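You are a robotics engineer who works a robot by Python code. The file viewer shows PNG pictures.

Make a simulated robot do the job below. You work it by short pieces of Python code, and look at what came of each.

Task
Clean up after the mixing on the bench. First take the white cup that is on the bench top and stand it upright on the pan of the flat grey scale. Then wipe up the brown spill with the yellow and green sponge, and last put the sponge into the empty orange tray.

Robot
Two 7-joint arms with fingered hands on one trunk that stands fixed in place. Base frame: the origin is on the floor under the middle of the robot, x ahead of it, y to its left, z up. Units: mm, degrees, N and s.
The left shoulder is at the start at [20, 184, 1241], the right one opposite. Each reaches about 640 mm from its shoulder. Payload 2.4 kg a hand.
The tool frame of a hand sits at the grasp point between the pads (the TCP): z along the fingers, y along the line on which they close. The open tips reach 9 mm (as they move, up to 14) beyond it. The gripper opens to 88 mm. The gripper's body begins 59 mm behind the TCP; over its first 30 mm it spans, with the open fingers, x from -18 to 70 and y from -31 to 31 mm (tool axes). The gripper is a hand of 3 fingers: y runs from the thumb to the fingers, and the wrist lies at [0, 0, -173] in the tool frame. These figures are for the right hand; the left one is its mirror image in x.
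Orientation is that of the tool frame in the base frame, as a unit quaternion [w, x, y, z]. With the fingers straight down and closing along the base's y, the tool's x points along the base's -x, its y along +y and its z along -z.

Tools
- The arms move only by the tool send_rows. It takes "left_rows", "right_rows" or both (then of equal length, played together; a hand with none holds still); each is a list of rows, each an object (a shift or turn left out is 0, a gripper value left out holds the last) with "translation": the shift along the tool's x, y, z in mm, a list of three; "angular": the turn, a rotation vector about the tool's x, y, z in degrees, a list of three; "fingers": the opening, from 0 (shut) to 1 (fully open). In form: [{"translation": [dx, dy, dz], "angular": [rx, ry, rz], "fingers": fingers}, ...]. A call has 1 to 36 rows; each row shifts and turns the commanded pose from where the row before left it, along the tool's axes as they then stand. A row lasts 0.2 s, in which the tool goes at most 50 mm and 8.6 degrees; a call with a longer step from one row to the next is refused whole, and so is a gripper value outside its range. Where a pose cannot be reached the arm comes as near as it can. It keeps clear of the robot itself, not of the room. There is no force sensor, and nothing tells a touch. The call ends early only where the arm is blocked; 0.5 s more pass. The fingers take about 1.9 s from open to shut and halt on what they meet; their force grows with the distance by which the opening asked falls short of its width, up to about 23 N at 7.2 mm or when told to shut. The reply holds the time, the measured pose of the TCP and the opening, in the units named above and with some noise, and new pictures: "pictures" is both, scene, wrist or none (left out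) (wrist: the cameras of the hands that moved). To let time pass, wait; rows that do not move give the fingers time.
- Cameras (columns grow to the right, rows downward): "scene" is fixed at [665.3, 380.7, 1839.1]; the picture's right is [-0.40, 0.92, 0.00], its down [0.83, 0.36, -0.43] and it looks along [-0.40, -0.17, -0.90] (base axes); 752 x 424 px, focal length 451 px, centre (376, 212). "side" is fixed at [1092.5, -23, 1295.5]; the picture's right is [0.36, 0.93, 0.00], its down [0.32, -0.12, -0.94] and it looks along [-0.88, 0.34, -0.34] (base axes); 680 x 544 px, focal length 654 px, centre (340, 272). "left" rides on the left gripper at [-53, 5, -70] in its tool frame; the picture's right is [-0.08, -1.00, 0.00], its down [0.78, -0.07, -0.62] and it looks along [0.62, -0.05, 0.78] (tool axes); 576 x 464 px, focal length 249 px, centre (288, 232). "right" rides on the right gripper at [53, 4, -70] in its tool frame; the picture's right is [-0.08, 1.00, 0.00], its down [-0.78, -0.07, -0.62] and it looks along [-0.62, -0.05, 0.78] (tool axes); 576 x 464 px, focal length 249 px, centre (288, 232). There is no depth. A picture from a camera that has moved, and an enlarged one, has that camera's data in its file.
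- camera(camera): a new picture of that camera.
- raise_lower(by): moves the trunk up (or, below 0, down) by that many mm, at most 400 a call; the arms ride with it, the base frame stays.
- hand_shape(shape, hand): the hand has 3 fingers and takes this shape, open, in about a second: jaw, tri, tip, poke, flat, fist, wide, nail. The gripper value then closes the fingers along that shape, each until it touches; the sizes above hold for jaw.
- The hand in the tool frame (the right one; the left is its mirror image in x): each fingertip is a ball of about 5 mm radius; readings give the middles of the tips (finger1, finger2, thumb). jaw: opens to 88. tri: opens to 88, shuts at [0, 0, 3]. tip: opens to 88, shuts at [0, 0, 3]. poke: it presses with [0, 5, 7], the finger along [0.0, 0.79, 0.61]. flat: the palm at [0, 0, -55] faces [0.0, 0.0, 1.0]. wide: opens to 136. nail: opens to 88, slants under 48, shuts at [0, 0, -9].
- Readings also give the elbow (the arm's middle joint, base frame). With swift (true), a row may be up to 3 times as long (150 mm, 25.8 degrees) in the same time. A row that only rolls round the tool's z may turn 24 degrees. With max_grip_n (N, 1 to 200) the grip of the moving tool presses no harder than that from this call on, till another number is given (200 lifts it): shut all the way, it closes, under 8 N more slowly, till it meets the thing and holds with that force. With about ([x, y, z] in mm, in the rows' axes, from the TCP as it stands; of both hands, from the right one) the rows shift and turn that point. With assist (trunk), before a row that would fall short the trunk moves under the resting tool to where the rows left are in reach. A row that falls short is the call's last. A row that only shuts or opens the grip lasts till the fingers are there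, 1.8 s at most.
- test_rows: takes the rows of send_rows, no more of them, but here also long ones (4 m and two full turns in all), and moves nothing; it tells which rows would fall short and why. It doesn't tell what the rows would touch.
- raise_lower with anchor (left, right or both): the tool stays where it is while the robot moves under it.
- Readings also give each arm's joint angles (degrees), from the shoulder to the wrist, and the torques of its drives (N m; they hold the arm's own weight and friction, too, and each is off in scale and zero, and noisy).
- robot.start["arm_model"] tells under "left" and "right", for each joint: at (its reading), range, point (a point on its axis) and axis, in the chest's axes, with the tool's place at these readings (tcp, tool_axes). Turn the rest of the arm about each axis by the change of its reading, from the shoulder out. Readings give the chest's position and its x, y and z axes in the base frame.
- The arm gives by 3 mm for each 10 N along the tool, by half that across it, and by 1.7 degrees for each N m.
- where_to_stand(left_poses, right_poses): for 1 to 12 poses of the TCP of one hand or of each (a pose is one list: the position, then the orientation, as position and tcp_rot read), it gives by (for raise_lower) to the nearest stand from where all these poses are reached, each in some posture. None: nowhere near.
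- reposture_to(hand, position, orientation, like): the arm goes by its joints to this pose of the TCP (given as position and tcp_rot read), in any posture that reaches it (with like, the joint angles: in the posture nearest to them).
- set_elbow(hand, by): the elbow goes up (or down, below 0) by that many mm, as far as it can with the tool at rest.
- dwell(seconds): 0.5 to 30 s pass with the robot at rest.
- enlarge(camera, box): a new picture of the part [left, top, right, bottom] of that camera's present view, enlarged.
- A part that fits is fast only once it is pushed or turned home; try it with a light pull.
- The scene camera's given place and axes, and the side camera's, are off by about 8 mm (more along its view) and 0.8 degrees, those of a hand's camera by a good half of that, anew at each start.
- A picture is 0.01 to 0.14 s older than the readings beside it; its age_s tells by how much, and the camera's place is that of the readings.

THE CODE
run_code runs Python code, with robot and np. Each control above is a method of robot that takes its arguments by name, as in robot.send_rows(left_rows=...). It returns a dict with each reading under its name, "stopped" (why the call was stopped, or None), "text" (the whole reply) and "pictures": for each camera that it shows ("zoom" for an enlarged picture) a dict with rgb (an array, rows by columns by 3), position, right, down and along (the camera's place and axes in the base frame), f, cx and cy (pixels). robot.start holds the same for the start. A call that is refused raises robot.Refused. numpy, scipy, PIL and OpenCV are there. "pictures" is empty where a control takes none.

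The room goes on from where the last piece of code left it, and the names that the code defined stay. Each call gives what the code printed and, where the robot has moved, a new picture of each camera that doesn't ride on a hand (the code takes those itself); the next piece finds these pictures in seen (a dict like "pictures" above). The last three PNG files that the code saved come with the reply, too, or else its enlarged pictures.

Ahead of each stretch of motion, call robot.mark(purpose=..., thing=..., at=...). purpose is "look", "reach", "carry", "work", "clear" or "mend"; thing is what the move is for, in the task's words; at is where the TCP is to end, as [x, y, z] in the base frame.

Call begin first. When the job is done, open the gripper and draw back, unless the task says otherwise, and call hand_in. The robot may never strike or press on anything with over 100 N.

Request:
begin()

```text
The code runs in /workdir/runs/start0.
t: 0.0
left_position: [208.8, 251.6, 1177.9]
left_tcp_rot: [0.0, 0.0, 1.0, 0.0]
left_opening: 87.8
left_shape: jaw
left_fingertips: [[-8.2, 48.6, 2.9], [8.2, 49.3, 3.6], [0.1, -50.3, 2.9]]
left_joint angles: [169.6, -23.5, -35.4, 133.9, 31.0, -55.5, 36.7]
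left_joint torques: [3.05, 0.84, -1.1, -2.05, -0.02, 0.02, -0.01]
left_elbow: [79.7, 102.4, 1459.2]
right_position: [274.7, 18.2, 1239.6]
right_tcp_rot: [0.001, 0.0, 1.0, 0.001]
right_opening: 87.9
right_shape: jaw
right_fingertips: [[8.0, 48.8, 4.1], [-7.7, 49.1, 4.1], [-0.3, -50.1, 2.9]]
right_joint angles: [152.1, -0.7, 53.9, 88.0, -22.6, -75.3, -33.4]
right_joint torques: [4.86, 2.22, 0.72, -1.89, 0.06, 0.01, 0.0]
right_elbow: [147.6, -161.1, 1443.6]
trunk travel left (down, up): [-455.0, 375.0]
chest position: [0.2, -1.7, 1241.0]
chest axes: [[1.0, 0.0, -0.0002], [0.0, 1.0, 0.0], [0.0002, 0.0, 1.0]]
at 0 s; pictures: scene, side
```

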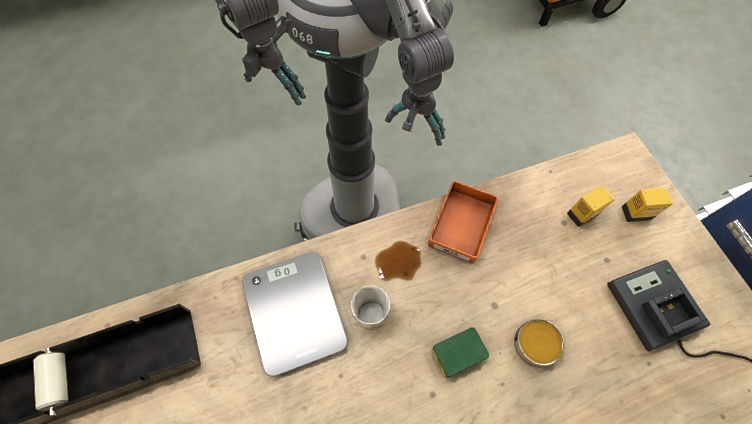

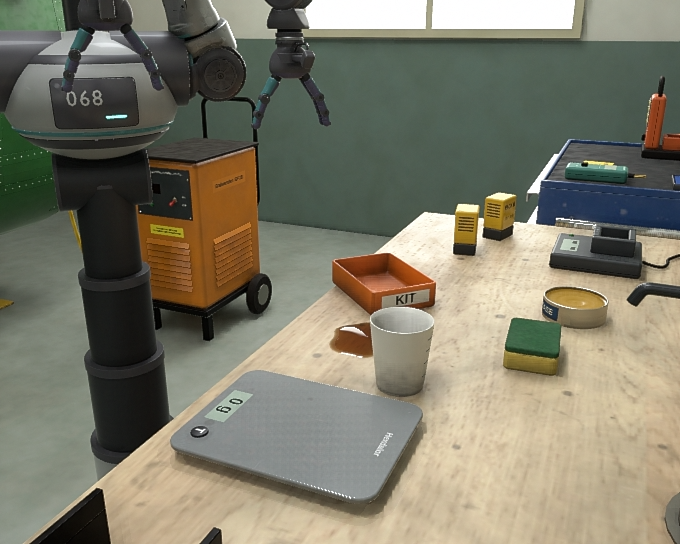

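```python
import numpy as np, json
from PIL import Image
S=robot.start
print(S.keys())
for k,v in S['pictures'].items():
    print(k,{a:(b if a!='rgb' else b.shape) for a,b in v.items()})
print(S['arm_model'])
z1=robot.enlarge(camera='scene',box=[230,170,530,400])
z2=robot.enlarge(camera='side',box=[310,240,620,420])
print({a:(b if a!='rgb' else b.shape) for a,b in z1['pictures']['zoom'].items()})
print({a:(b if a!='rgb' else b.shape) for a,b in z2['pictures']['zoom'].items()})
```

```text
dict_keys(['stopped', 'text', 't', 'left_position', 'left_tcp_rot', 'left_opening', 'left_shape', 'left_fingertips', 'left_joint angles', 'left_joint torques', 'left_elbow', 'right_position', 'right_tcp_rot', 'right_opening', 'right_shape', 'right_fingertips', 'right_joint angles', 'right_joint torques', 'right_elbow', 'trunk travel left (down, up)', 'chest position', 'chest axes', 'pictures', 'arm_model'])
scene {'position': array([ 665.3,  380.7, 1839.1]), 'right': array([-0.4011,  0.916 ,  0.    ]), 'down': array([ 0.8253,  0.3614, -0.4339]), 'along': array([-0.3975, -0.1741, -0.9009]), 'f': 451.2, 'cx': 376.0, 'cy': 212.0, 'age_s': 0.036, 'rgb': (424, 752, 3)}
right {'position': array([ 222.2,   22.3, 1308.9]), 'right': array([ 0.0835,  0.9965, -0.    ]), 'down': array([ 0.7804, -0.0654,  0.6219]), 'along': array([ 0.6198, -0.052 , -0.7831]), 'f': 248.9, 'cx': 288.0, 'cy': 232.0, 'age_s': 0.03, 'rgb': (464, 576, 3)}
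left {'position': array([ 261.6,  254.9, 1249. ]), 'right': array([ 8.480e-02, -9.964e-01,  9.000e-04]), 'down': array([-0.7805, -0.0658,  0.6218]), 'along': array([-0.6195, -0.0534, -0.7832]), 'f': 248.9, 'cx': 288.0, 'cy': 232.0, 'age_s': 0.023, 'rgb': (464, 576, 3)}
side {'position': array([1092.5,  -23. , 1295.5]), 'right': array([0.3612, 0.9325, 0.    ]), 'down': array([ 0.3195, -0.1238, -0.9395]), 'along': array([-0.876 ,  0.3394, -0.3426]), 'f': 654.2, 'cx': 340.0, 'cy': 272.0, 'age_s': 0.038, 'rgb': (544, 680, 3)}
{'left': {'at': [169.6, -23.49, -35.45, 133.92, 31.01, -55.46, 36.74], 'range': [[-66.0, 170.0], [-23.0, 147.0], [-147.0, 147.0], [2.0, 144.0], [-164.0, 164.0], [-115.0, 115.0], [-172.0, 172.0]], 'point': [[19.8, 123.1, 0.2], [19.8, 184.3, 0.2], [31.6, 155.7, 65.0], [81.4, 102.9, 218.1], [134.7, 151.6, 196.5], [208.6, 250.6, 111.2], [208.6, 250.6, 56.2]], 'axis': [[0.0, -1.0, 0.0], [-0.9836, 0.0, 0.1804], [-0.1654, 0.3986, -0.9021], [-0.5119, 0.7471, 0.424], [-0.4925, -0.6596, 0.5678], [0.8014, -0.5982, 0.0001], [0.0005, 0.0008, 1.0]], 'slides': [False, False, False, False, False, False, False], 'tcp': [208.5, 250.5, -61.8], 'tool_axes': [[-1.0, 0.0, 0.0005], [0.0, 1.0, -0.0008], [-0.0005, -0.0008, -1.0]]}, 'right': {'at': [152.14, -0.71, 53.88, 87.96, -22.62, -75.29, -33.44], 'range': [[-66.0, 170.0], [-23.0, 147.0], [-147.0, 147.0], [2.0, 144.0], [-164.0, 164.0], [-115.0, 115.0], [-172.0, 172.0]], 'point': [[19.8, -123.2, 0.2], [19.8, -184.4, 0.2], [53.3, -183.5, 63.7], [145.0, -160.3, 204.3], [194.4, -103.6, 209.8], [274.5, 17.6, 171.9], [274.6, 17.6, 116.9]], 'axis': [[0.0, -1.0, 0.0], [0.8842, 0.0, -0.4672], [0.4671, 0.0123, 0.8841], [-0.7176, 0.5895, 0.3709], [0.5329, 0.8076, -0.2526], [0.8349, -0.5505, 0.0014], [0.0019, 0.0004, -1.0]], 'slides':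 [False, False, False, False, False, False, False], 'tcp': [274.8, 17.7, -1.2], 'tool_axes': [[-1.0, -0.0007, -0.0019], [-0.0007, 1.0, 0.0004], [0.0019, 0.0004, -1.0]]}}
{'position': array([ 665.3,  380.7, 1839.1]), 'right': array([-0.4011,  0.916 ,  0.    ]), 'down': array([ 0.8253,  0.3614, -0.4339]), 'along': array([-0.3975, -0.1741, -0.9009]), 'f': 831.9, 'cx': 368.6, 'cy': 77.4, 'age_s': 0.036, 'rgb': (424, 752, 3)}
{'position': array([1092.5,  -23. , 1295.5]), 'right': array([0.3612, 0.9325, 0.    ]), 'down': array([ 0.3195, -0.1238, -0.9395]), 'along': array([-0.876 ,  0.3394, -0.3426]), 'f': 1435.0, 'cx': 65.8, 'cy': 144.8, 'age_s': 0.038, 'rgb': (544, 680, 3)}
at 0 s; pictures: 002_zoom.png, 003_zoom.png
```

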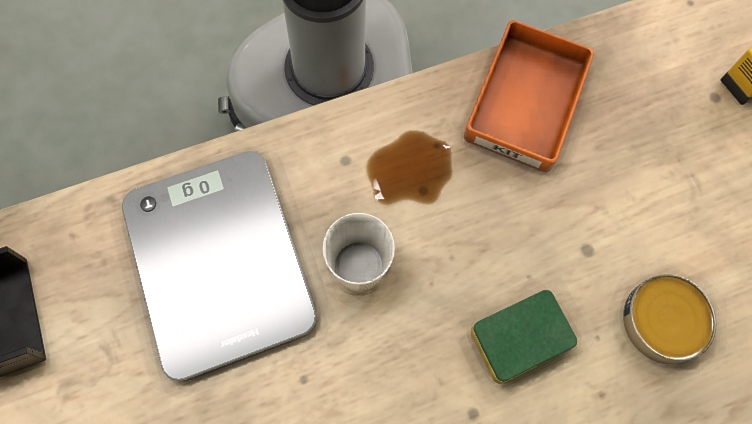

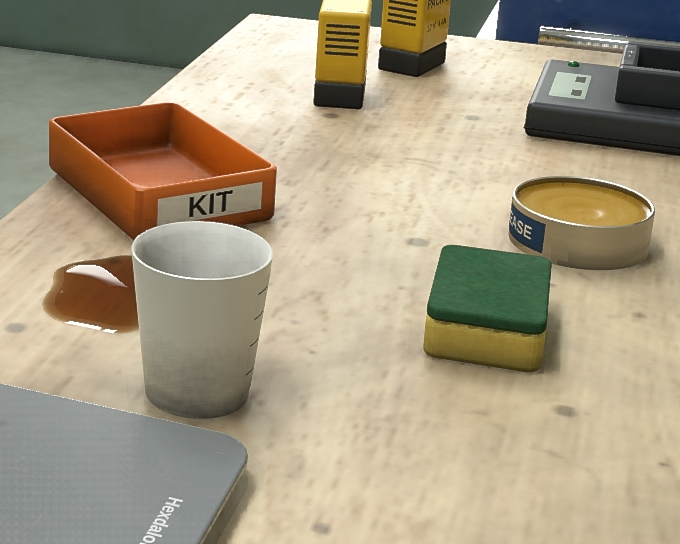

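```python
P0=S['pictures']
def save(p,name,scale=1):
    im=Image.fromarray(p['rgb'] if isinstance(p,dict) else p)
    if scale!=1: im=im.resize((int(im.width*scale),int(im.height*scale)),Image.LANCZOS)
    im.save(name)
save(P0['right'],'r0.png',1.6); save(P0['left'],'l0.png',1.6)
def ray(p,u,v):
    d=np.array(p['along'])+np.array(p['right'])*(u-p['cx'])/p['f']+np.array(p['down'])*(v-p['cy'])/p['f']
    return np.array(p['position'],float),d/np.linalg.norm(d)
def tri(*obs):
    A=np.zeros((3,3));b=np.zeros(3);R=[]
    for p,u,v in obs:
        o,d=ray(p,u,v);M=np.eye(3)-np.outer(d,d);A+=M;b+=M@o;R.append((o,M))
    x=np.linalg.solve(A,b)
    return x.round(1),[round(float(np.linalg.norm(M@(x-o))),1) for o,M in R]
def onz(p,u,v,z):
    o,d=ray(p,u,v);return (o+d*(z-o[2])/d[2]).round(1)
def proj(p,x):
    d=np.array(x,float)-p['position'];z=d@p['along']
    return np.array([p['cx']+p['f']*(d@p['right'])/z,p['cy']+p['f']*(d@p['down'])/z]).round(1)
Z1=z1['pictures']['zoom'];Z2=z2['pictures']['zoom']
print('cup rim',tri((Z1,359,248),(Z2,202,249)))
print('sponge top',tri((Z1,524.5,334),(Z2,491,284)))
print('tin',tri((Z1,671,317),(Z2,584,200)))
print('spill',tri((Z1,410,167),(P0['side'],360,340)))
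print('tray corners',tri((Z1,512,21),(Z2,50,118)),tri((Z1,593,51),(Z2,174,103)),tri((Z1,554,165),(Z2,276,167)),tri((Z1,465,131),(Z2,135,189)))
print('knot',tri((Z1,587,250),(Z2,417,242)),tri((Z1,345,161),(Z2,15,328)),tri((Z1,473,413),(Z2,565,411)),tri((Z1,303,380),(Z2,321,527)))
```

```text
cup rim (array([475.1, 288.8, 987.4]), [3.8, 3.8])
sponge top (array([476.3, 477.9, 934.4]), [2.5, 2.5])
tin (array([397. , 612.6, 936.6]), [0.8, 0.8])
spill (array([341.2, 294.5, 899.4]), [3.1, 3.1])
tray corners (array([126.6, 338.6, 941. ]), [0.2, 0.2]) (array([126.3, 442.8, 940.4]), [0.3, 0.3]) (array([286.5, 444.7, 943.4]), [0.6, 0.6]) (array([288.5, 337.6, 943.5]), [0.1, 0.1])
knot (array([353.3, 515.1, 904. ]), [1.3, 1.3]) (array([366.6, 221.8, 901.7]), [4.0, 4.0]) (array([568. , 458.5, 905.1]), [3.6, 3.6]) (array([610.7, 283.7, 905.8]), [5.4, 5.4])
at 0 s; pictures: r0.png, l0.png
```

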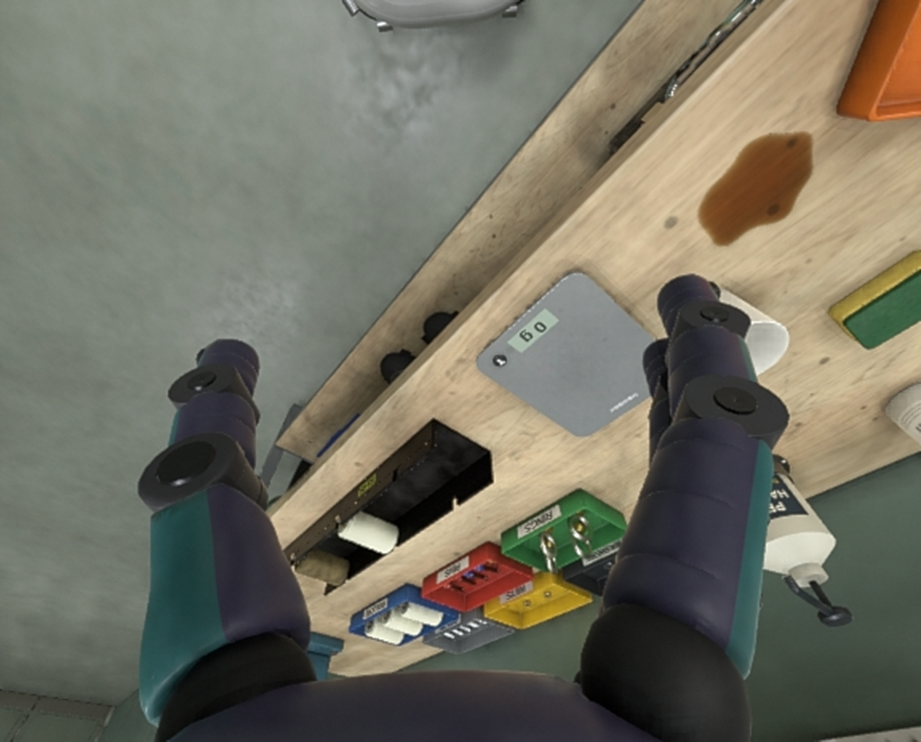

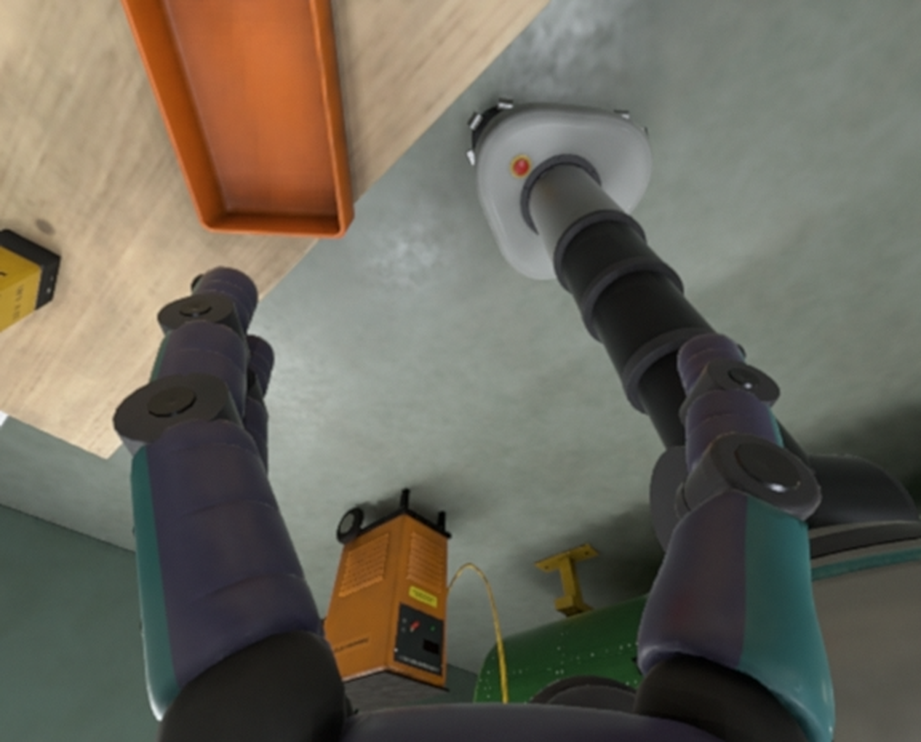

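```python
def zoom(cam,box,name=None):
    r=robot.enlarge(camera=cam,box=box);p=r['pictures']['zoom']
    if name: save(p,name)
    return p
ZA=zoom('scene',[330,230,450,340],'za.png')
ZB=zoom('side',[320,290,450,400],'zb.png')
ZC=zoom('right',[380,40,576,240],'zc.png')
```

```text
at 0 s; pictures: za.png, zb.png, zc.png
```

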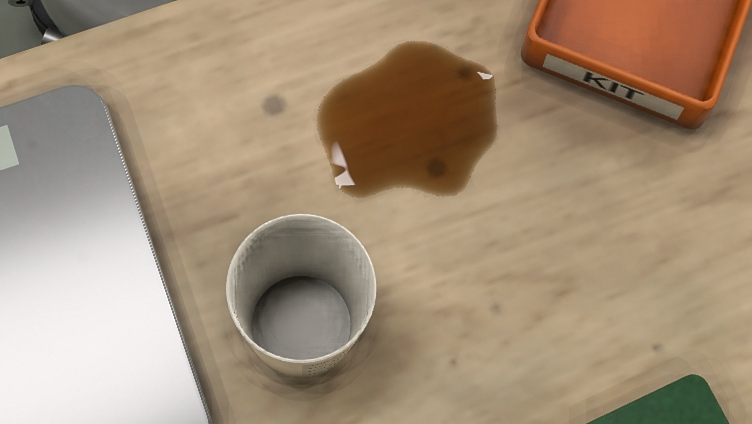

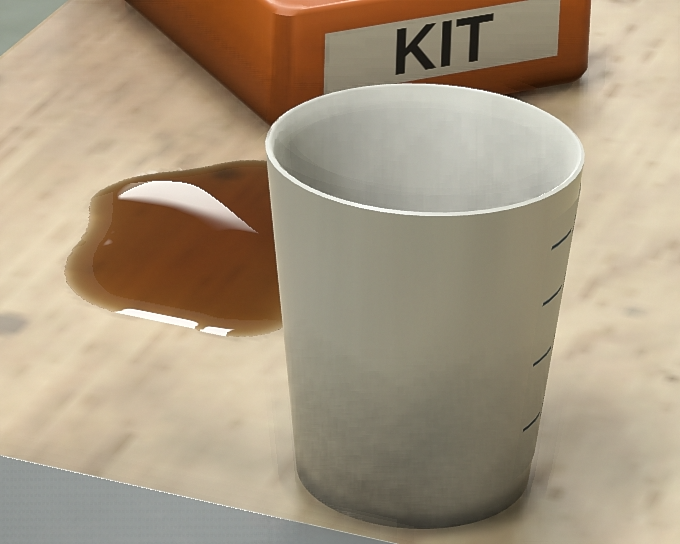

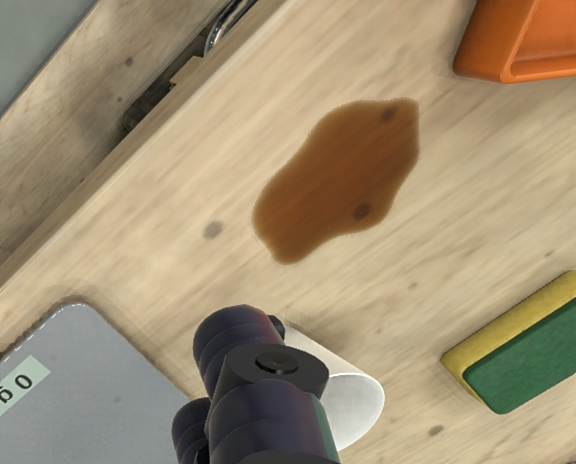

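```python
ZD=zoom('scene',[220,240,400,385],'zd.png')
ZE=zoom('side',[160,330,440,520],'ze.png')
ZF=zoom('right',[280,150,430,290],'zf.png')
```

```text
at 0 s; pictures: zd.png, ze.png, zf.png
```

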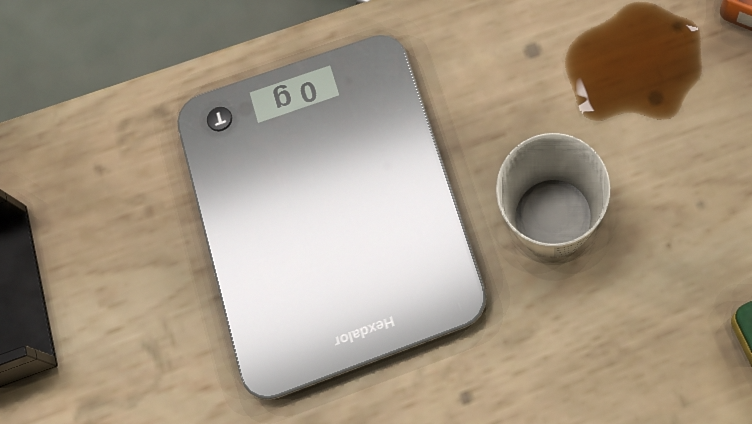

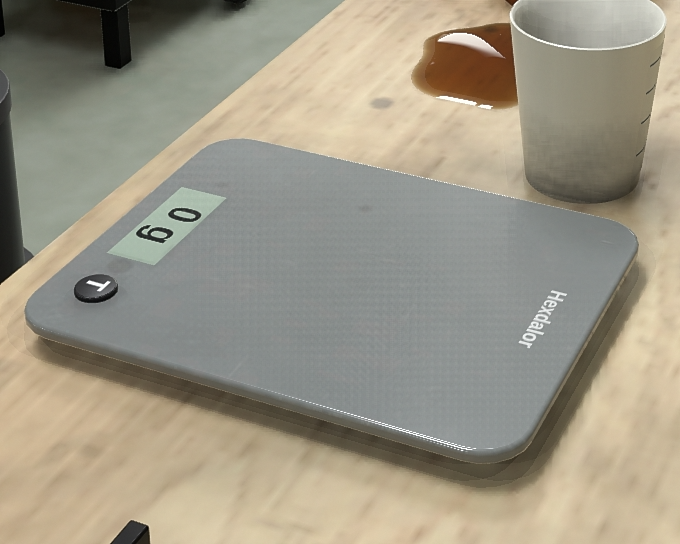

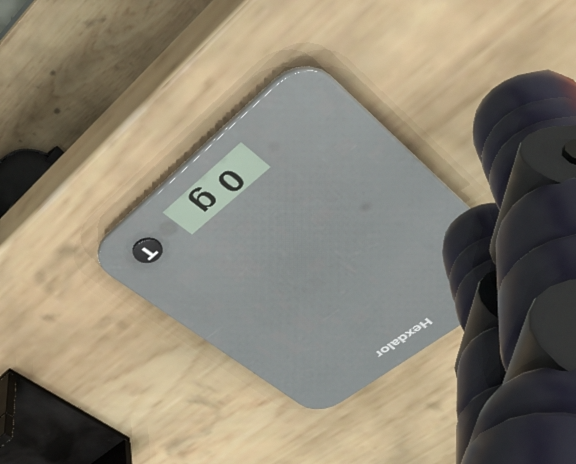

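```python
ZG=zoom('scene',[410,310,510,390],'zg.png')
ZH=zoom('side',[480,290,590,385],'zh.png')
ZI=zoom('scene',[250,40,470,160],'zi.png')
```

```text
at 0 s; pictures: zg.png, zh.png, zi.png
```

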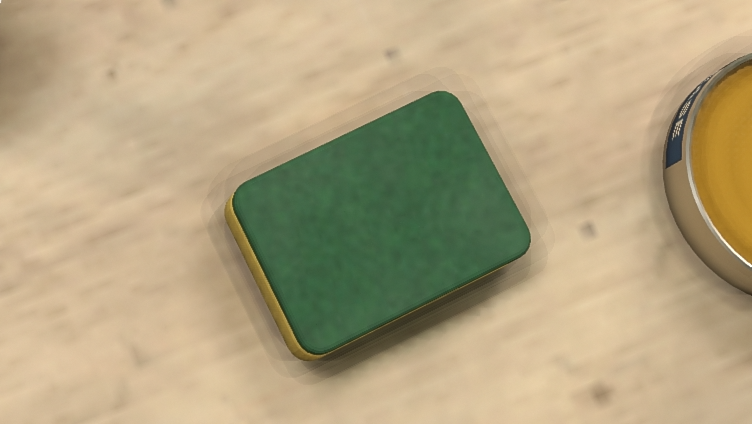

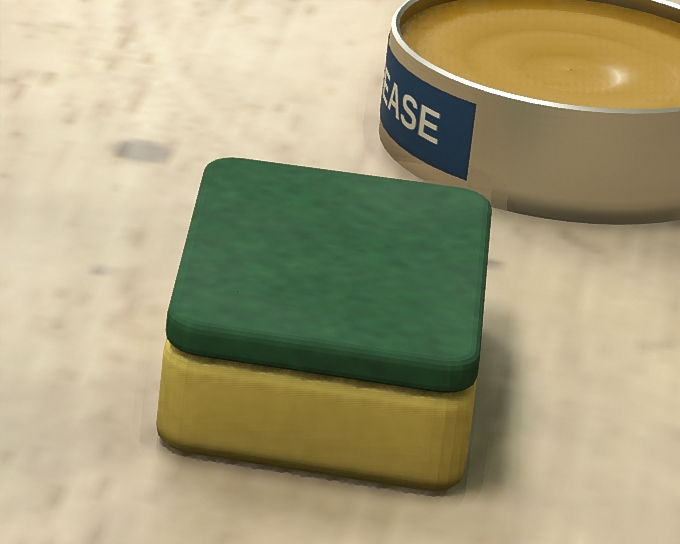

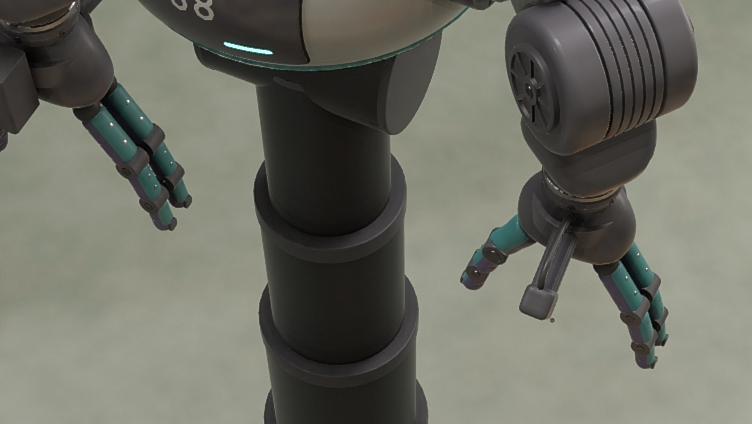

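```python
ZJ=zoom('side',[40,30,350,150],'zj.png')
ZK=zoom('left',[0,0,260,240],'zk.png')
ZL=zoom('scene',[420,170,510,270],'zl.png')
from scipy.spatial.transform import Rotation as Rot
def qR(q): return Rot.from_quat([q[1],q[2],q[3],q[0]]).as_matrix()
def Rq(R):
    q=Rot.from_matrix(R).as_quat();return [q[3],q[0],q[1],q[2]]
for h in ['left','right']:
    for t in S[h+'_fingertips']:
        x=np.array(S[h+'_position'])+qR(S[h+'_tcp_rot'])@np.array(t)
        print(h,x.round(1),proj(ZI,x),proj(ZJ,x))
```

```text
left [ 217.   300.2 1175. ] [637.7 378.4] [634.9 273.7]
left [ 200.6  300.9 1174.3] [649.8 355.2] [627.2 271.7]
left [ 208.7  201.3 1175. ] [466.5 302.8] [481.  279.7]
right [ 266.7   67.  1235.6] [170.9 227. ] [260.9 191.4]
right [ 282.4   67.3 1235.6] [156.3 250.7] [265.  193.5]
right [ 275.   -31.9 1236.6] [-12.9 174.4] [ 64.  195.9]
at 0 s; pictures: zj.png, zk.png, zl.png
```

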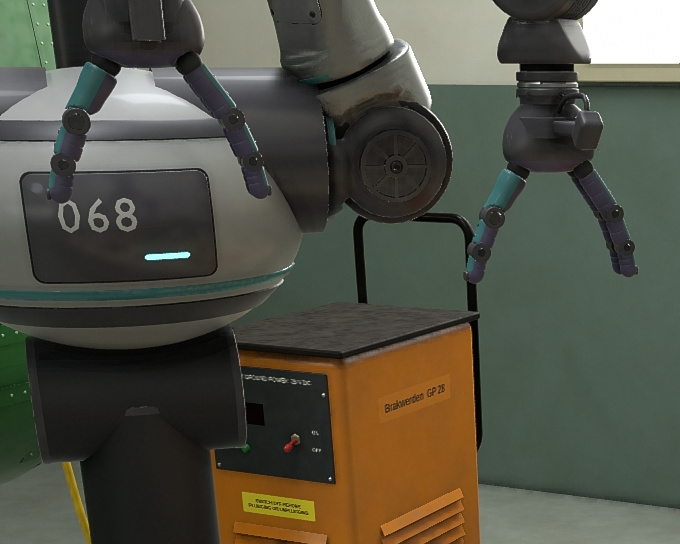

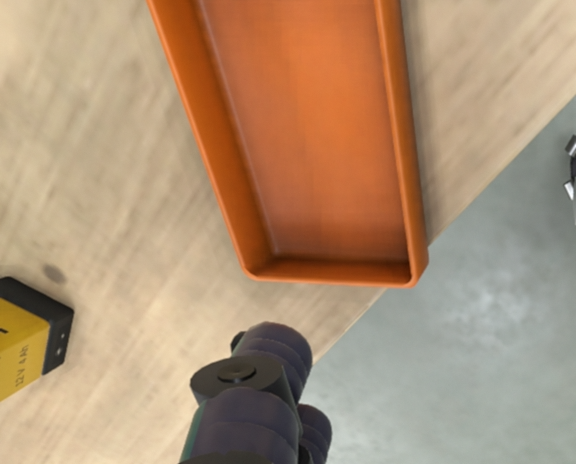

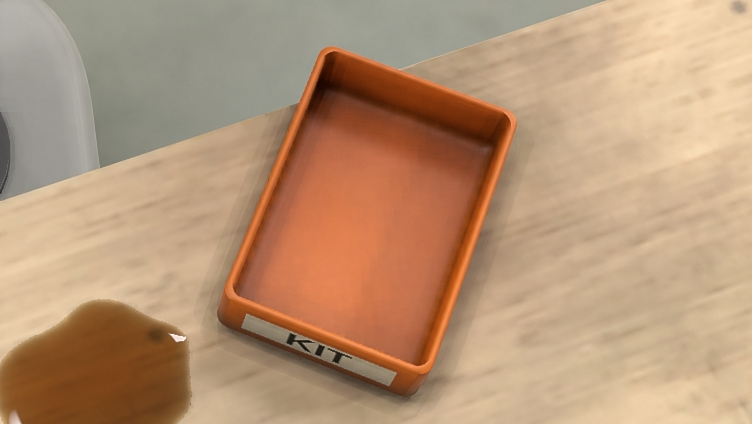

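```python
from scipy.optimize import least_squares
cams=['scene','side','right','left']
def corr(p,c):
    # c: 6 params (shift, rotvec deg) in base frame
    R=Rot.from_rotvec(np.radians(c[3:])).as_matrix()
    q=dict(p);q['position']=np.array(p['position'])+c[:3]
    for k in['right','down','along']: q[k]=R@np.array(p[k])
    return q
def projf(p,x):
    d=np.array(x,float)-p['position'];z=d@p['along']
    return np.array([p['cx']+p['f']*(d@p['right'])/z,p['cy']+p['f']*(d@p['down'])/z])
sc,sd,rt,lf='scene','side','right','left'
ties={
 'knotA':([(sc,ZA,273.5,104),(rt,ZC,212.5,230),(sd,ZE,381,103)],1),
 'k1':([(sc,ZA,436,167),(rt,ZC,362,211)],1),
 'k2':([(sc,ZA,465,72),(rt,ZC,388,116),(sd,ZB,226,174)],1),
 'd1':([(sc,ZD,250,92),(sd,ZE,108,253),(rt,ZF,164,211)],2),
 'd2':([(sc,ZD,331,66),(sd,ZE,183,187),(rt,ZF,241,142)],2),
 'd3':([(sc,ZD,339,96),(sd,ZE,225,198),(rt,ZF,270,166)],2),
 'd4':([(sc,ZD,258,123),(sd,ZE,153,265),(rt,ZF,193,234)],2),
 'T':([(sc,ZD,219,118),(sd,ZE,96,285),(rt,ZF,148,250)],0),
 'logo':([(sc,ZD,365,331),(sd,ZE,544,319),(rt,ZF,404,337)],2),
 'k3':([(sc,Z1,587,250),(sd,ZH,141,150)],1),
 'k4':([(sc,Z1,473,413),(sd,Z2,565,411)],1),
 'k5':([(sc,ZD,466,397),(sd,Z2,321,527),(rt,ZC,None,None)][:2],1),
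 'k6':([(sc,Z1,715,98),(lf,ZK,54,273)],1),
 't1':([(sc,ZL,326,48),(sd,Z2,50,118),(lf,ZK,415,286)],3),
 't2':([(sc,ZL,515,117),(sd,Z2,174,103),(lf,ZK,249,277)],3),
 't3':([(sc,ZL,428,372),(sd,Z2,276,167)],3),
 't4':([(sc,ZL,226,294),(sd,Z2,135,189),(rt,ZC,503,80)],3),
 'rim':([(sc,ZA,301.5,287.5),(sd,ZB,424.5,148)],0),
}
known=[(sc,ZI,645,360,[217,300.2,1175]),(sc,ZI,659,338,[200.6,300.9,1174.3]),(sc,ZI,469,281,[208.7,201.3,1175]),
 (sc,ZI,181,200,[266.7,67,1235.6]),(sc,ZI,164,223,[282.4,67.3,1235.6]),
 (sd,ZJ,629,269,[217,300.2,1175]),(sd,ZJ,474,275,[208.7,201.3,1175]),(sd,ZJ,261,190,[282.4,67.3,1235.6]),(sd,ZJ,59,192,[275,-31.9,1236.6])]
names=list(ties)
def solve():
    names=list(ties)
    X0=np.concatenate([np.zeros(24),[902,920,940]]+[tri(*[(p,u,v) for c,p,u,v in ties[n][0]])[0] for n in names])
    def res(X):
        C={c:X[6*i:6*i+6] for i,c in enumerate(cams)};r=[]
        for c in cams:
            s=1 if c in(sc,sd) else .55
            r+=list(C[c][:3]/(6*s))+list(C[c][3:]/(.55*s))
        for j,n in enumerate(names):
            x=X[27+3*j:30+3*j]
            for c,p,u,v in ties[n][0]:
                q=corr(p,C[c]);dist=np.linalg.norm(x-q['position'])
                r+=list((projf(q,x)-[u,v])*dist/p['f']/(1.5 if ties[n][1]==3 else 0.8))
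            if ties[n][1]: r.append((x[2]-X[23+ties[n][1]])/0.4)
        for c,p,u,v,x in known:
            q=corr(p,C[c]);dist=np.linalg.norm(np.array(x)-q['position'])
            r+=list((projf(q,x)-[u,v])*dist/p['f']/2.0)
        return np.array(r)
    o=least_squares(res,X0,loss='soft_l1')
    X=o.x
    C={c:X[6*i:6*i+6] for i,c in enumerate(cams)}
    for c in cams: print(c,C[c].round(2))
    print('z',X[24:27].round(1),'cost',o.cost, 'sd',np.sqrt(np.diag(np.linalg.inv(o.jac.T@o.jac)))[24:30].round(1))
    pts={n:X[27+3*j:30+3*j] for j,n in enumerate(names)}
    for n in names: print(n,pts[n].round(1),[ (projf(corr(p,C[c]),pts[n])-[u,v]).round(1).tolist() for c,p,u,v in ties[n][0]])
    for c,p,u,v,x in known: print(c,(projf(corr(p,C[c]),x)-[u,v]).round(1))
    return C,pts,X[24:27]
C,pts,zz=solve()
```

```text
scene [ 1.6  -1.84 -2.89  0.75 -0.37  0.9 ]
side [ 1.03 -5.42  0.92  0.02 -0.2  -0.5 ]
right [ 1.75  1.6   0.91 -0.01 -0.2   0.01]
left [-3.38  2.36 -0.44 -0.06  0.1   0.04]
z [901.  919.  940.3] cost 10.495266842093724 sd [2.1 2.  2.1 1.8 1.4 2.1]
knotA [375.7 225.  900.9] [[-0.3, 0.1], [0.3, 0.1], [-0.5, -0.4]]
k1 [371.  323.5 901. ] [[0.4, -0.2], [-0.1, 0.1]]
k2 [312.8 316.3 901.1] [[-0.4, 0.7], [0.1, -0.3], [-0.1, 0.5]]
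d1 [495.7  57.5 919. ] [[0.5, 0.5], [-1.0, -0.5], [-0.2, 0.1]]
d2 [454.  100.1 919. ] [[-0.5, -0.0], [-0.6, 0.2], [1.3, -0.2]]
d3 [470.8 116.2 918.9] [[-0.3, -0.9], [0.7, 0.3], [0.2, 0.4]]
d4 [513.1  74.  919.1] [[0.1, 0.0], [0.7, 0.5], [-0.7, -0.3]]
T [521.7  47.9 921.1] [[0.5, -0.0], [-1.0, 0.3], [0.2, 0.5]]
logo [607.6 211.4 919. ] [[0.3, 0.4], [-0.3, -0.7], [-0.3, 0.0]]
k3 [358.1 519.7 901. ] [[0.0, 0.1], [-0.3, -0.4]]
k4 [572.  464.9 901. ] [[-0.1, 0.2], [-0.2, -0.7]]
k5 [615.5 289.3 901.1] [[0.1, -0.2], [0.1, 0.7]]
k6 [111.9 604.3 901.1] [[0.1, 0.1], [0.2, -0.0]]
t1 [139.  338.8 940.3] [[-1.0, -0.2], [0.1, 1.3], [-0.8, 0.6]]
t2 [136.1 443.6 940.2] [[-1.3, -0.1], [-0.2, -0.8], [-0.8, 0.1]]
t3 [289.1 448.6 940.3] [[-0.7, -0.9], [0.9, -0.1]]
t4 [291.7 342.7 940.3] [[0.4, -2.1], [3.4, 0.1], [-0.8, -0.2]]
rim [482.2 292.  985. ] [[-0.2, -0.2], [0.6, 0.2]]
scene [-0.2  0.3]
scene [-1.6 -0.8]
scene [5.1 0.2]
scene [-2.4 -1.1]
scene [-0.4 -0.5]
side [0.2 0.9]
side [1.7 0.7]
side [-0.1 -0.4]
side [ 0.8 -0.2]
at 0 s; pictures: none, as the robot has not moved
```

```python
ZT=901.
def cs(p): return corr(p,C['scene'])
def cd(p): return corr(p,C['side'])
def cr(p): return corr(p,C['right'])
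def cl(p): return corr(p,C['left'])
print('rim diam',[onz(cs(ZA),u,v,985) for u,v in[(227,288),(376,288),(301,214),(301,361)]])
print('rim diam side',[onz(cd(ZB),u,v,985) for u,v in[(265,145),(584,155)]])
print('cup base side',[onz(cd(ZB),u,v,901) for u,v in[(297,475),(530,482),(412,528)]])
# sponge top corners (sharp corners extrapolated)
sp=[tri((cs(ZG),u,v),(cd(ZH),a,b)) for (u,v),(a,b) in [((228,189),(165,325)),((452,86),(209,154)),((536,250),(494,190)),((309,360),(478,370))]]
print(sp)
print('sponge bottom', onz(cd(ZH),160,447,901),onz(cd(ZH),462,493,901))
for z in(932,):
    print([onz(cs(ZG),u,v,z) for u,v in[(228,189),(452,86),(536,250),(309,360)]])
print('scale',[onz(cs(ZD),u,v,919) for u,v in[(172,103),(400,28),(494,318),(250,406)]])
import cv2
def spillmask(p):
    a=p['rgb'].astype(float);hsv=cv2.cvtColor(p['rgb'],cv2.COLOR_RGB2HSV)
    return hsv
hsv=cv2.cvtColor(ZA['rgb'],cv2.COLOR_RGB2HSV)
m=((hsv[...,1]>125)).astype(np.uint8);m[:,510:]=0;m[210:]=0
cn=max(cv2.findContours(m,cv2.RETR_EXTERNAL,cv2.CHAIN_APPROX_NONE)[0],key=len)[:,0]
spill=np.array([onz(cs(ZA),u,v,901) for u,v in cn])
print(spill.min(0),spill.max(0),spill[::20,:2].tolist())
print('bench edge',[onz(cs(P0['scene']),u,v,901) for u,v in[(0,341),(430,199),(634,132),(700,215)]])
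print('tin',tri((cs(Z1),671,317),(cd(Z2),584,200)))
# ortho map
def ortho(p,z,x0=50,x1=750,y0=-50,y1=750,s=1.0):
    xs=np.arange(x0,x1,1/s);ys=np.arange(y0,y1,1/s)
    X,Y=np.meshgrid(xs,ys,indexing='ij')
    d=np.stack([X,Y,np.full_like(X,z)],-1)-p['position'];zc=d@p['along']
    u=p['cx']+p['f']*(d@p['right'])/zc;v=p['cy']+p['f']*(d@p['down'])/zc
    im=cv2.remap(p['rgb'],u.astype(np.float32),v.astype(np.float32),cv2.INTER_CUBIC)
    im=np.ascontiguousarray(im)
    for x in range(int(np.ceil(x0/50)*50),x1,50):
        cv2.line(im,(0,int((x-x0)*s)),(12,int((x-x0)*s)),(255,0,0),1);cv2.putText(im,str(x),(14,int((x-x0)*s)+4),0,.35,(255,0,0))
    for y in range(int(np.ceil(y0/50)*50),y1,50):
        cv2.line(im,(int((y-y0)*s),0),(int((y-y0)*s),12),(255,0,0),1);cv2.putText(im,str(y),(int((y-y0)*s)-10,24),0,.35,(255,0,0))
    return im
save(ortho(cs(Z1),901,s=1.2),'o.png')
```

```text
rim diam [array([497.8, 258.8, 985. ]), array([467.2, 325.6, 985. ]), array([448.7, 276.2, 985. ]), array([514.9, 306.9, 985. ])]
rim diam side [array([466.9, 258.2, 985. ]), array([499. , 324.6, 985. ])]
cup base side [array([475.8, 264.2, 901. ]), array([499.2, 314.7, 901. ]), array([507.7, 279. , 901. ])]
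[(array([493.8, 429.1, 930.9]), [0.1, 0.1]), (array([423.8, 491.1, 931.8]), [0.5, 0.5]), (array([467.3, 538.4, 933.1]), [0.3, 0.3]), (array([537. , 477. , 931.8]), [0.0, 0.0])]
sponge bottom [494.  430.9 901. ] [534.8 479.  901. ]
[array([494., 429., 932.]), array([424.2, 491.5, 932. ]), array([467.3, 538.8, 932. ]), array([537., 477., 932.])]
scale [array([526. ,  10.3, 919. ]), array([406.7, 132.3, 919. ]), array([564. , 285.8, 919. ]), array([680.3, 165.3, 919. ])]
[304.7 250.3 901. ] [404.7 345.5 901. ] [[309.1, 280.7], [319.6, 272.7], [333.3, 266.2], [343.7, 258.3], [356.1, 251.4], [369.4, 251.2], [380.0, 256.7], [388.8, 265.6], [380.9, 265.8], [388.5, 275.9], [397.4, 284.2], [404.0, 282.3], [402.0, 293.6], [393.7, 302.0], [387.4, 311.4], [385.4, 322.7], [382.9, 333.7], [373.2, 341.1], [360.4, 341.2], [345.8, 344.9], [333.7, 343.0], [322.9, 338.0], [311.9, 332.9], [310.2, 322.3], [305.2, 321.5], [306.0, 309.4], [305.2, 296.6], [307.1, 284.9]]
bench edge [array([ 840.8, -360.4,  901. ]), array([182.4, 304.9, 901. ]), array([-208.3,  701. ,  901. ]), array([-40.1, 884.1, 901. ])]
tin (array([399.8, 618.8, 932.5]), [0.4, 0.4])
at 0 s; pictures: o.png
```

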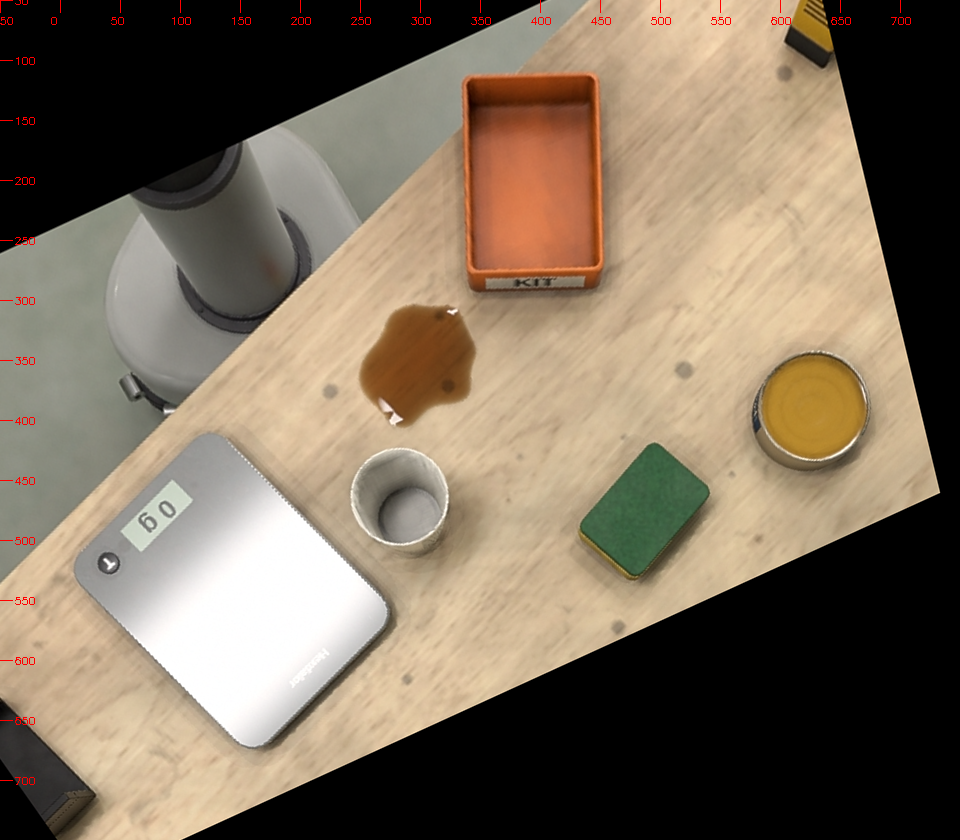

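```python
def ori(psi,th):
    p,t=np.radians(psi),np.radians(th)
    z=np.array([np.sin(t)*np.cos(p),np.sin(t)*np.sin(p),-np.cos(t)]);y=np.array([-np.sin(p),np.cos(p),0])
    return np.stack([np.cross(y,z),y,z],1)
def pose(p,R): return [float(a) for a in list(p)+list(Rq(R))]
AM=S['arm_model']['left']
def fk(q,chest):
    R=np.eye(3);t=np.zeros(3);pts=[]
    for i in range(7):
        a=np.array(AM['axis'][i]);a=a/np.linalg.norm(a);p=np.array(AM['point'][i])
        pts.append(R@p+t+chest)
        Ri=Rot.from_rotvec(a*np.radians(q[i]-AM['at'][i])).as_matrix()
        t=R@(p-Ri@p)+t;R=R@Ri
    return R@np.array(AM['tcp'])+t+chest,R@np.array(AM['tool_axes']).T,np.array(pts)
lo,hi=np.array(AM['range']).T
def iks(p,R,chest,n=25,seed=0):
    rng=np.random.default_rng(seed);out=[]
    for k in range(n):
        q0=rng.uniform(lo,hi)
        def res(q):
            a,B,_=fk(q,chest);return np.r_[a-p,200*Rot.from_matrix(B@R.T).as_rotvec()]
        o=least_squares(res,q0,bounds=(lo,hi),max_nfev=60)
        if o.cost<0.5: out.append((o.x.round(0),fk(o.x,chest)[2][3].round(0)))
    return sorted(out,key=lambda a:a[1][2])
keys={'cup':([479,291,955],ori(13,68)),'scale':([548,155,973],ori(-3,68)),'sponge':([480.5,484,919],ori(48,42)),'wipe':([352,297,917],ori(48,42)),'tray':([214,398,922],ori(90,42))}
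for k,(p,R) in keys.items():
    print(k,robot.where_to_stand(left_poses=[pose(p,R)])['text'])
print(robot.where_to_stand(left_poses=[pose(p,R) for p,R in keys.values()]))
for th in(35,38,40,45): print(th,robot.where_to_stand(left_poses=[pose([480.5,484,919],ori(48,th))])['text'])
def rel(p0,R0,p1,R1,f=None):
    r={'translation':(R0.T@(np.array(p1,float)-p0)).tolist(),'angular':np.degrees(Rot.from_matrix(R0.T@R1).as_rotvec()).tolist()}
    if f is not None:r['fingers']=float(f)
    return r
p0=np.array(S['left_position']);R0=qR(S['left_tcp_rot'])
rows=[];pp,RR=p0,R0
for p,R in [([400,275,1010],ori(13,68)),keys['cup'],keys['scale']]:
    rows.append(rel(pp,RR,p,R));pp,RR=np.array(p,float),R
print(robot.test_rows(left_rows=rows))
```

```text
cup by: -100.0
scale by: -200.0
sponge by: -200.0
wipe by: 0.0
tray by: 0.0
{'stopped': None, 'text': 'by: -200.0', 'by': -200.0, 'pictures': {}}
35 by: None
38 by: None
40 by: None
45 by: -200.0
{'stopped': None, 'text': 'every row is in reach\nleft fingertips at the last pose, as now bent (base frame): [[556.0, 202.0, 980.0], [550.0, 203.0, 966.0], [548.0, 104.0, 973.0]]', 'every row is in reach': '', 'left fingertips at the last pose, as now bent (base frame)': [[556.0, 202.0, 980.0], [550.0, 203.0, 966.0], [548.0, 104.0, 973.0]], 'pictures': {}}
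at 0 s; pictures: scene, side
```

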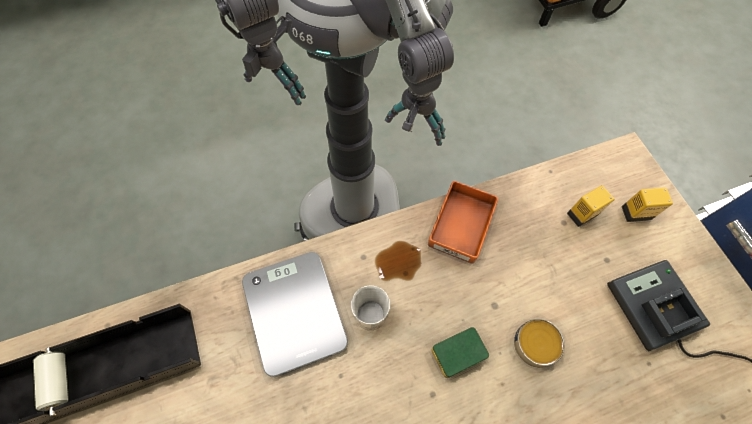

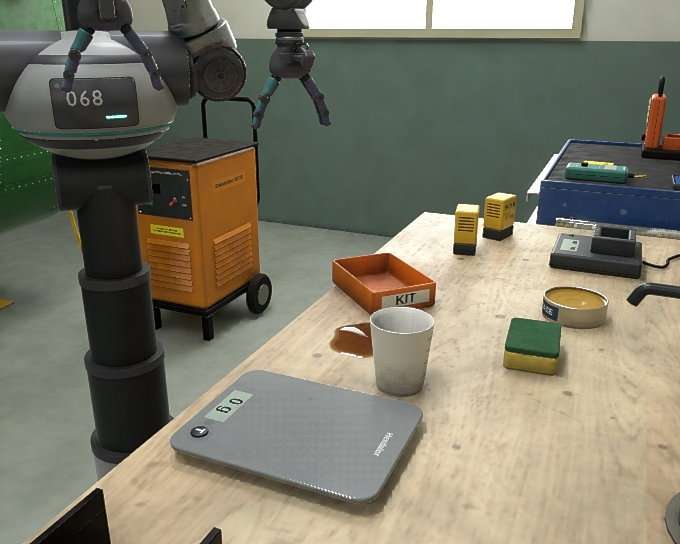

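```python
keys['sponge']=([480.5,484,919],ori(48,45));keys['wipe']=([352,297,917],ori(48,45));keys['tray']=([214,398,922],ori(90,45))
ch=np.array([0.2,-1.7,1241-140.])
for k,(p,R) in keys.items():
    print(k)
    for q,e in iks(np.array(p),R,ch,n=14): print('  ',q,e)
for dz in(100,140,180):
  for th in (40,42,45):
    seq=[([400,275,1010],ori(13,68)),keys['cup'],([479,291,1000],ori(13,68)),([548,155,1000],ori(-3,68)),keys['scale'],([460,160,1020],ori(-3,68)),([440,440,990],ori(48,th)),([480.5,484,919],ori(48,th)),([352,297,917],ori(48,th)),([214,398,980],ori(90,th)),([214,398,922],ori(90,th))]
    rows=[];pp,RR=p0,R0
    for p,R in seq:
        p=np.array(p,float)+[0,0,dz]
        rows.append(rel(pp,RR,p,R));pp,RR=p,R
    print(dz,th,robot.test_rows(left_rows=rows)['text'][:400])
```

```text
cup
   [ 48.  58. 126. 105.   9.  57. -20.] [ 136.  375. 1016.]
   [ 83.  63.  80. 105.   9.  54.   3.] [ 151.  383. 1080.]
   [ 95.  61.  64. 105.   9.  53.  11.] [ 158.  380. 1103.]
   [101.  59.  56. 105.   8.  52.  16.] [ 162.  376. 1114.]
   [116.  50.  33. 105.   7.  51.  32.] [ 178.  357. 1154.]
scale
   [97. 35. 63. 85. 17. 41.  8.] [ 230.  299. 1116.]
   [ 106.   29.   48.   85. -164.  -39. -156.] [ 234.  282. 1146.]
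   [ 106.   29.   47.   85. -164.  -39. -156.] [ 234.  282. 1146.]
   [111.  25.  38.  85.  14.  37.  34.] [ 237.  267. 1163.]
   [114.  21.  32.  85.  13.  36.  42.] [ 238.  256. 1173.]
sponge
   [ 98.  50.  52.  51.  70.  43. -20.] [ 191.  352. 1109.]
   [  97.    9.  -55.   51. -113.   22. -100.] [ 253.  242. 1115.]
   [102.  47.  41.  51.  77.  39. -18.] [ 196.  346. 1119.]
   [106.  43.  26.  51.  87.  33. -17.] [ 203.  336. 1130.]
   [103.  14. -40.  51.  38. -16.  94.] [ 247.  258. 1131.]
   [107.  22. -22.  51. 164.  14. -49.] [ 236.  281. 1143.]
wipe
   [ 30.  50. 147. 125.  14. 112. -10.] [122. 355. 968.]
   [ 30.  50. 147. 125.  14. 112.  -9.] [122. 356. 969.]
   [ 30.  50. 147. 125.  14. 112.  -9.] [122. 356. 969.]
   [ 84.  64.  80. 125.  38.  97.  22.] [ 148.  386. 1084.]
   [ 98.  62.  64. 125.  41.  92.  27.] [ 154.  382. 1109.]
   [127.  44.  25. 125.  51.  73.  46.] [ 178.  339. 1192.]
   [ 129.  -23.  -22.  125. -161.  -20.  -51.] [ 209.   99. 1224.]
   [129. -22. -21. 125.  21.  20. 127.] [ 209.  100. 1225.]
tray
   [ 18.  87. 147. 136.  46. 115.  43.] [  50.  421. 1082.]
   [ 22.  87. 142. 136.  46. 115.  44.] [  50.  421. 1083.]
   [ 48.  88. 116. 136.  47. 113.  45.] [  52.  421. 1089.]
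   [114.  88.  49. 136.  48. 112.  47.] [  54.  421. 1098.]
   [ 117.  -22.  -45.  136.  -22.   12. -164.] [ 231.  109. 1190.]
   [138.   9. -23. 136.  66.  36.  92.] [ 194.  229. 1261.]
   [ 144.   23.  -17.  136. -113.  -51.  -98.] [ 168.  284. 1262.]
100 40 left hand would fall short: row 1, 2, 3, 4, 5, 6, 7, 9, 10 (row 1: joint 2, 5 at its end (1 is at the shoulder); short by 20.0 mm and 7.0 degrees; another posture of the arm reaches the last pose; with assist the robot looks for a place from which the rows are in reach)
left fingertips at the last pose, as now bent (base frame): [[165.0, 405.0, 1026.0], [165.0, 393.0, 1016.0], [264.0, 399.0, 1021.
100 42 left hand would fall short: row 1, 2, 3, 4, 5, 6, 7, 9, 10 (row 1: joint 2, 5 at its end (1 is at the shoulder); short by 20.0 mm and 7.0 degrees; another posture of the arm reaches the last pose; with assist the robot looks for a place from which the rows are in reach)
left fingertips at the last pose, as now bent (base frame): [[165.0, 405.0, 1026.0], [165.0, 393.0, 1016.0], [264.0, 399.0, 1021.
100 45 left hand would fall short: row 1, 2, 3, 4, 5, 6, 7, 9, 10, 11 (row 1: joint 2, 5 at its end (1 is at the shoulder); short by 20.0 mm and 7.0 degrees; another posture of the arm reaches the last pose; with assist the robot looks for a place from which the rows are in reach)
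left fingertips at the last pose, as now bent (base frame): [[165.0, 405.0, 1027.0], [165.0, 393.0, 1016.0], [264.0, 399.0, 1
140 40 left hand would fall short: row 1, 2, 5, 6, 9, 10 (row 1: joint 2, 5 at its end (1 is at the shoulder); short by 7.0 mm and 3.0 degrees; another posture of the arm reaches the last pose; with assist the robot looks for a place from which the rows are in reach)
left fingertips at the last pose, as now bent (base frame): [[165.0, 405.0, 1066.0], [165.0, 393.0, 1056.0], [264.0, 399.0, 1061.0]]
140 42 left hand would fall short: row 1, 2, 5, 6, 9, 10 (row 1: joint 2, 5 at its end (1 is at the shoulder); short by 7.0 mm and 3.0 degrees; another posture of the arm reaches the last pose; with assist the robot looks for a place from which the rows are in reach)
left fingertips at the last pose, as now bent (base frame): [[165.0, 405.0, 1066.0], [165.0, 393.0, 1056.0], [264.0, 399.0, 1061.0]]
140 45 left hand would fall short: row 1, 2, 5, 6, 9, 10 (row 1: joint 2, 5 at its end (1 is at the shoulder); short by 7.0 mm and 3.0 degrees; another posture of the arm reaches the last pose; with assist the robot looks for a place from which the rows are in reach)
left fingertips at the last pose, as now bent (base frame): [[165.0, 405.0, 1067.0], [165.0, 393.0, 1056.0], [264.0, 399.0, 1061.0]]
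180 40 every row is in reach
left fingertips at the last pose, as now bent (base frame): [[165.0, 405.0, 1106.0], [165.0, 393.0, 1096.0], [264.0, 399.0, 1101.0]]
180 42 left hand would fall short: row 9, 10 (row 9: joint 2, 5 at its end (1 is at the shoulder); short by 9.0 mm and 0.0 degrees; another posture of the arm reaches the last pose; with assist the robot looks for a place from which the rows are in reach)
left fingertips at the last pose, as now bent (base frame): [[165.0, 405.0, 1106.0], [165.0, 393.0, 1096.0], [264.0, 399.0, 1101.0]]
180 45 left hand would fall short: row 9, 10 (row 9: joint 2, 5 at its end (1 is at the shoulder); short by 30.0 mm and 0.0 degrees; another posture of the arm reaches the last pose; with assist the robot looks for a place from which the rows are in reach)
left fingertips at the last pose, as now bent (base frame): [[165.0, 405.0, 1107.0], [165.0, 393.0, 1096.0], [264.0, 399.0, 1101.0]]
at 0 s; pictures: scene, side
```

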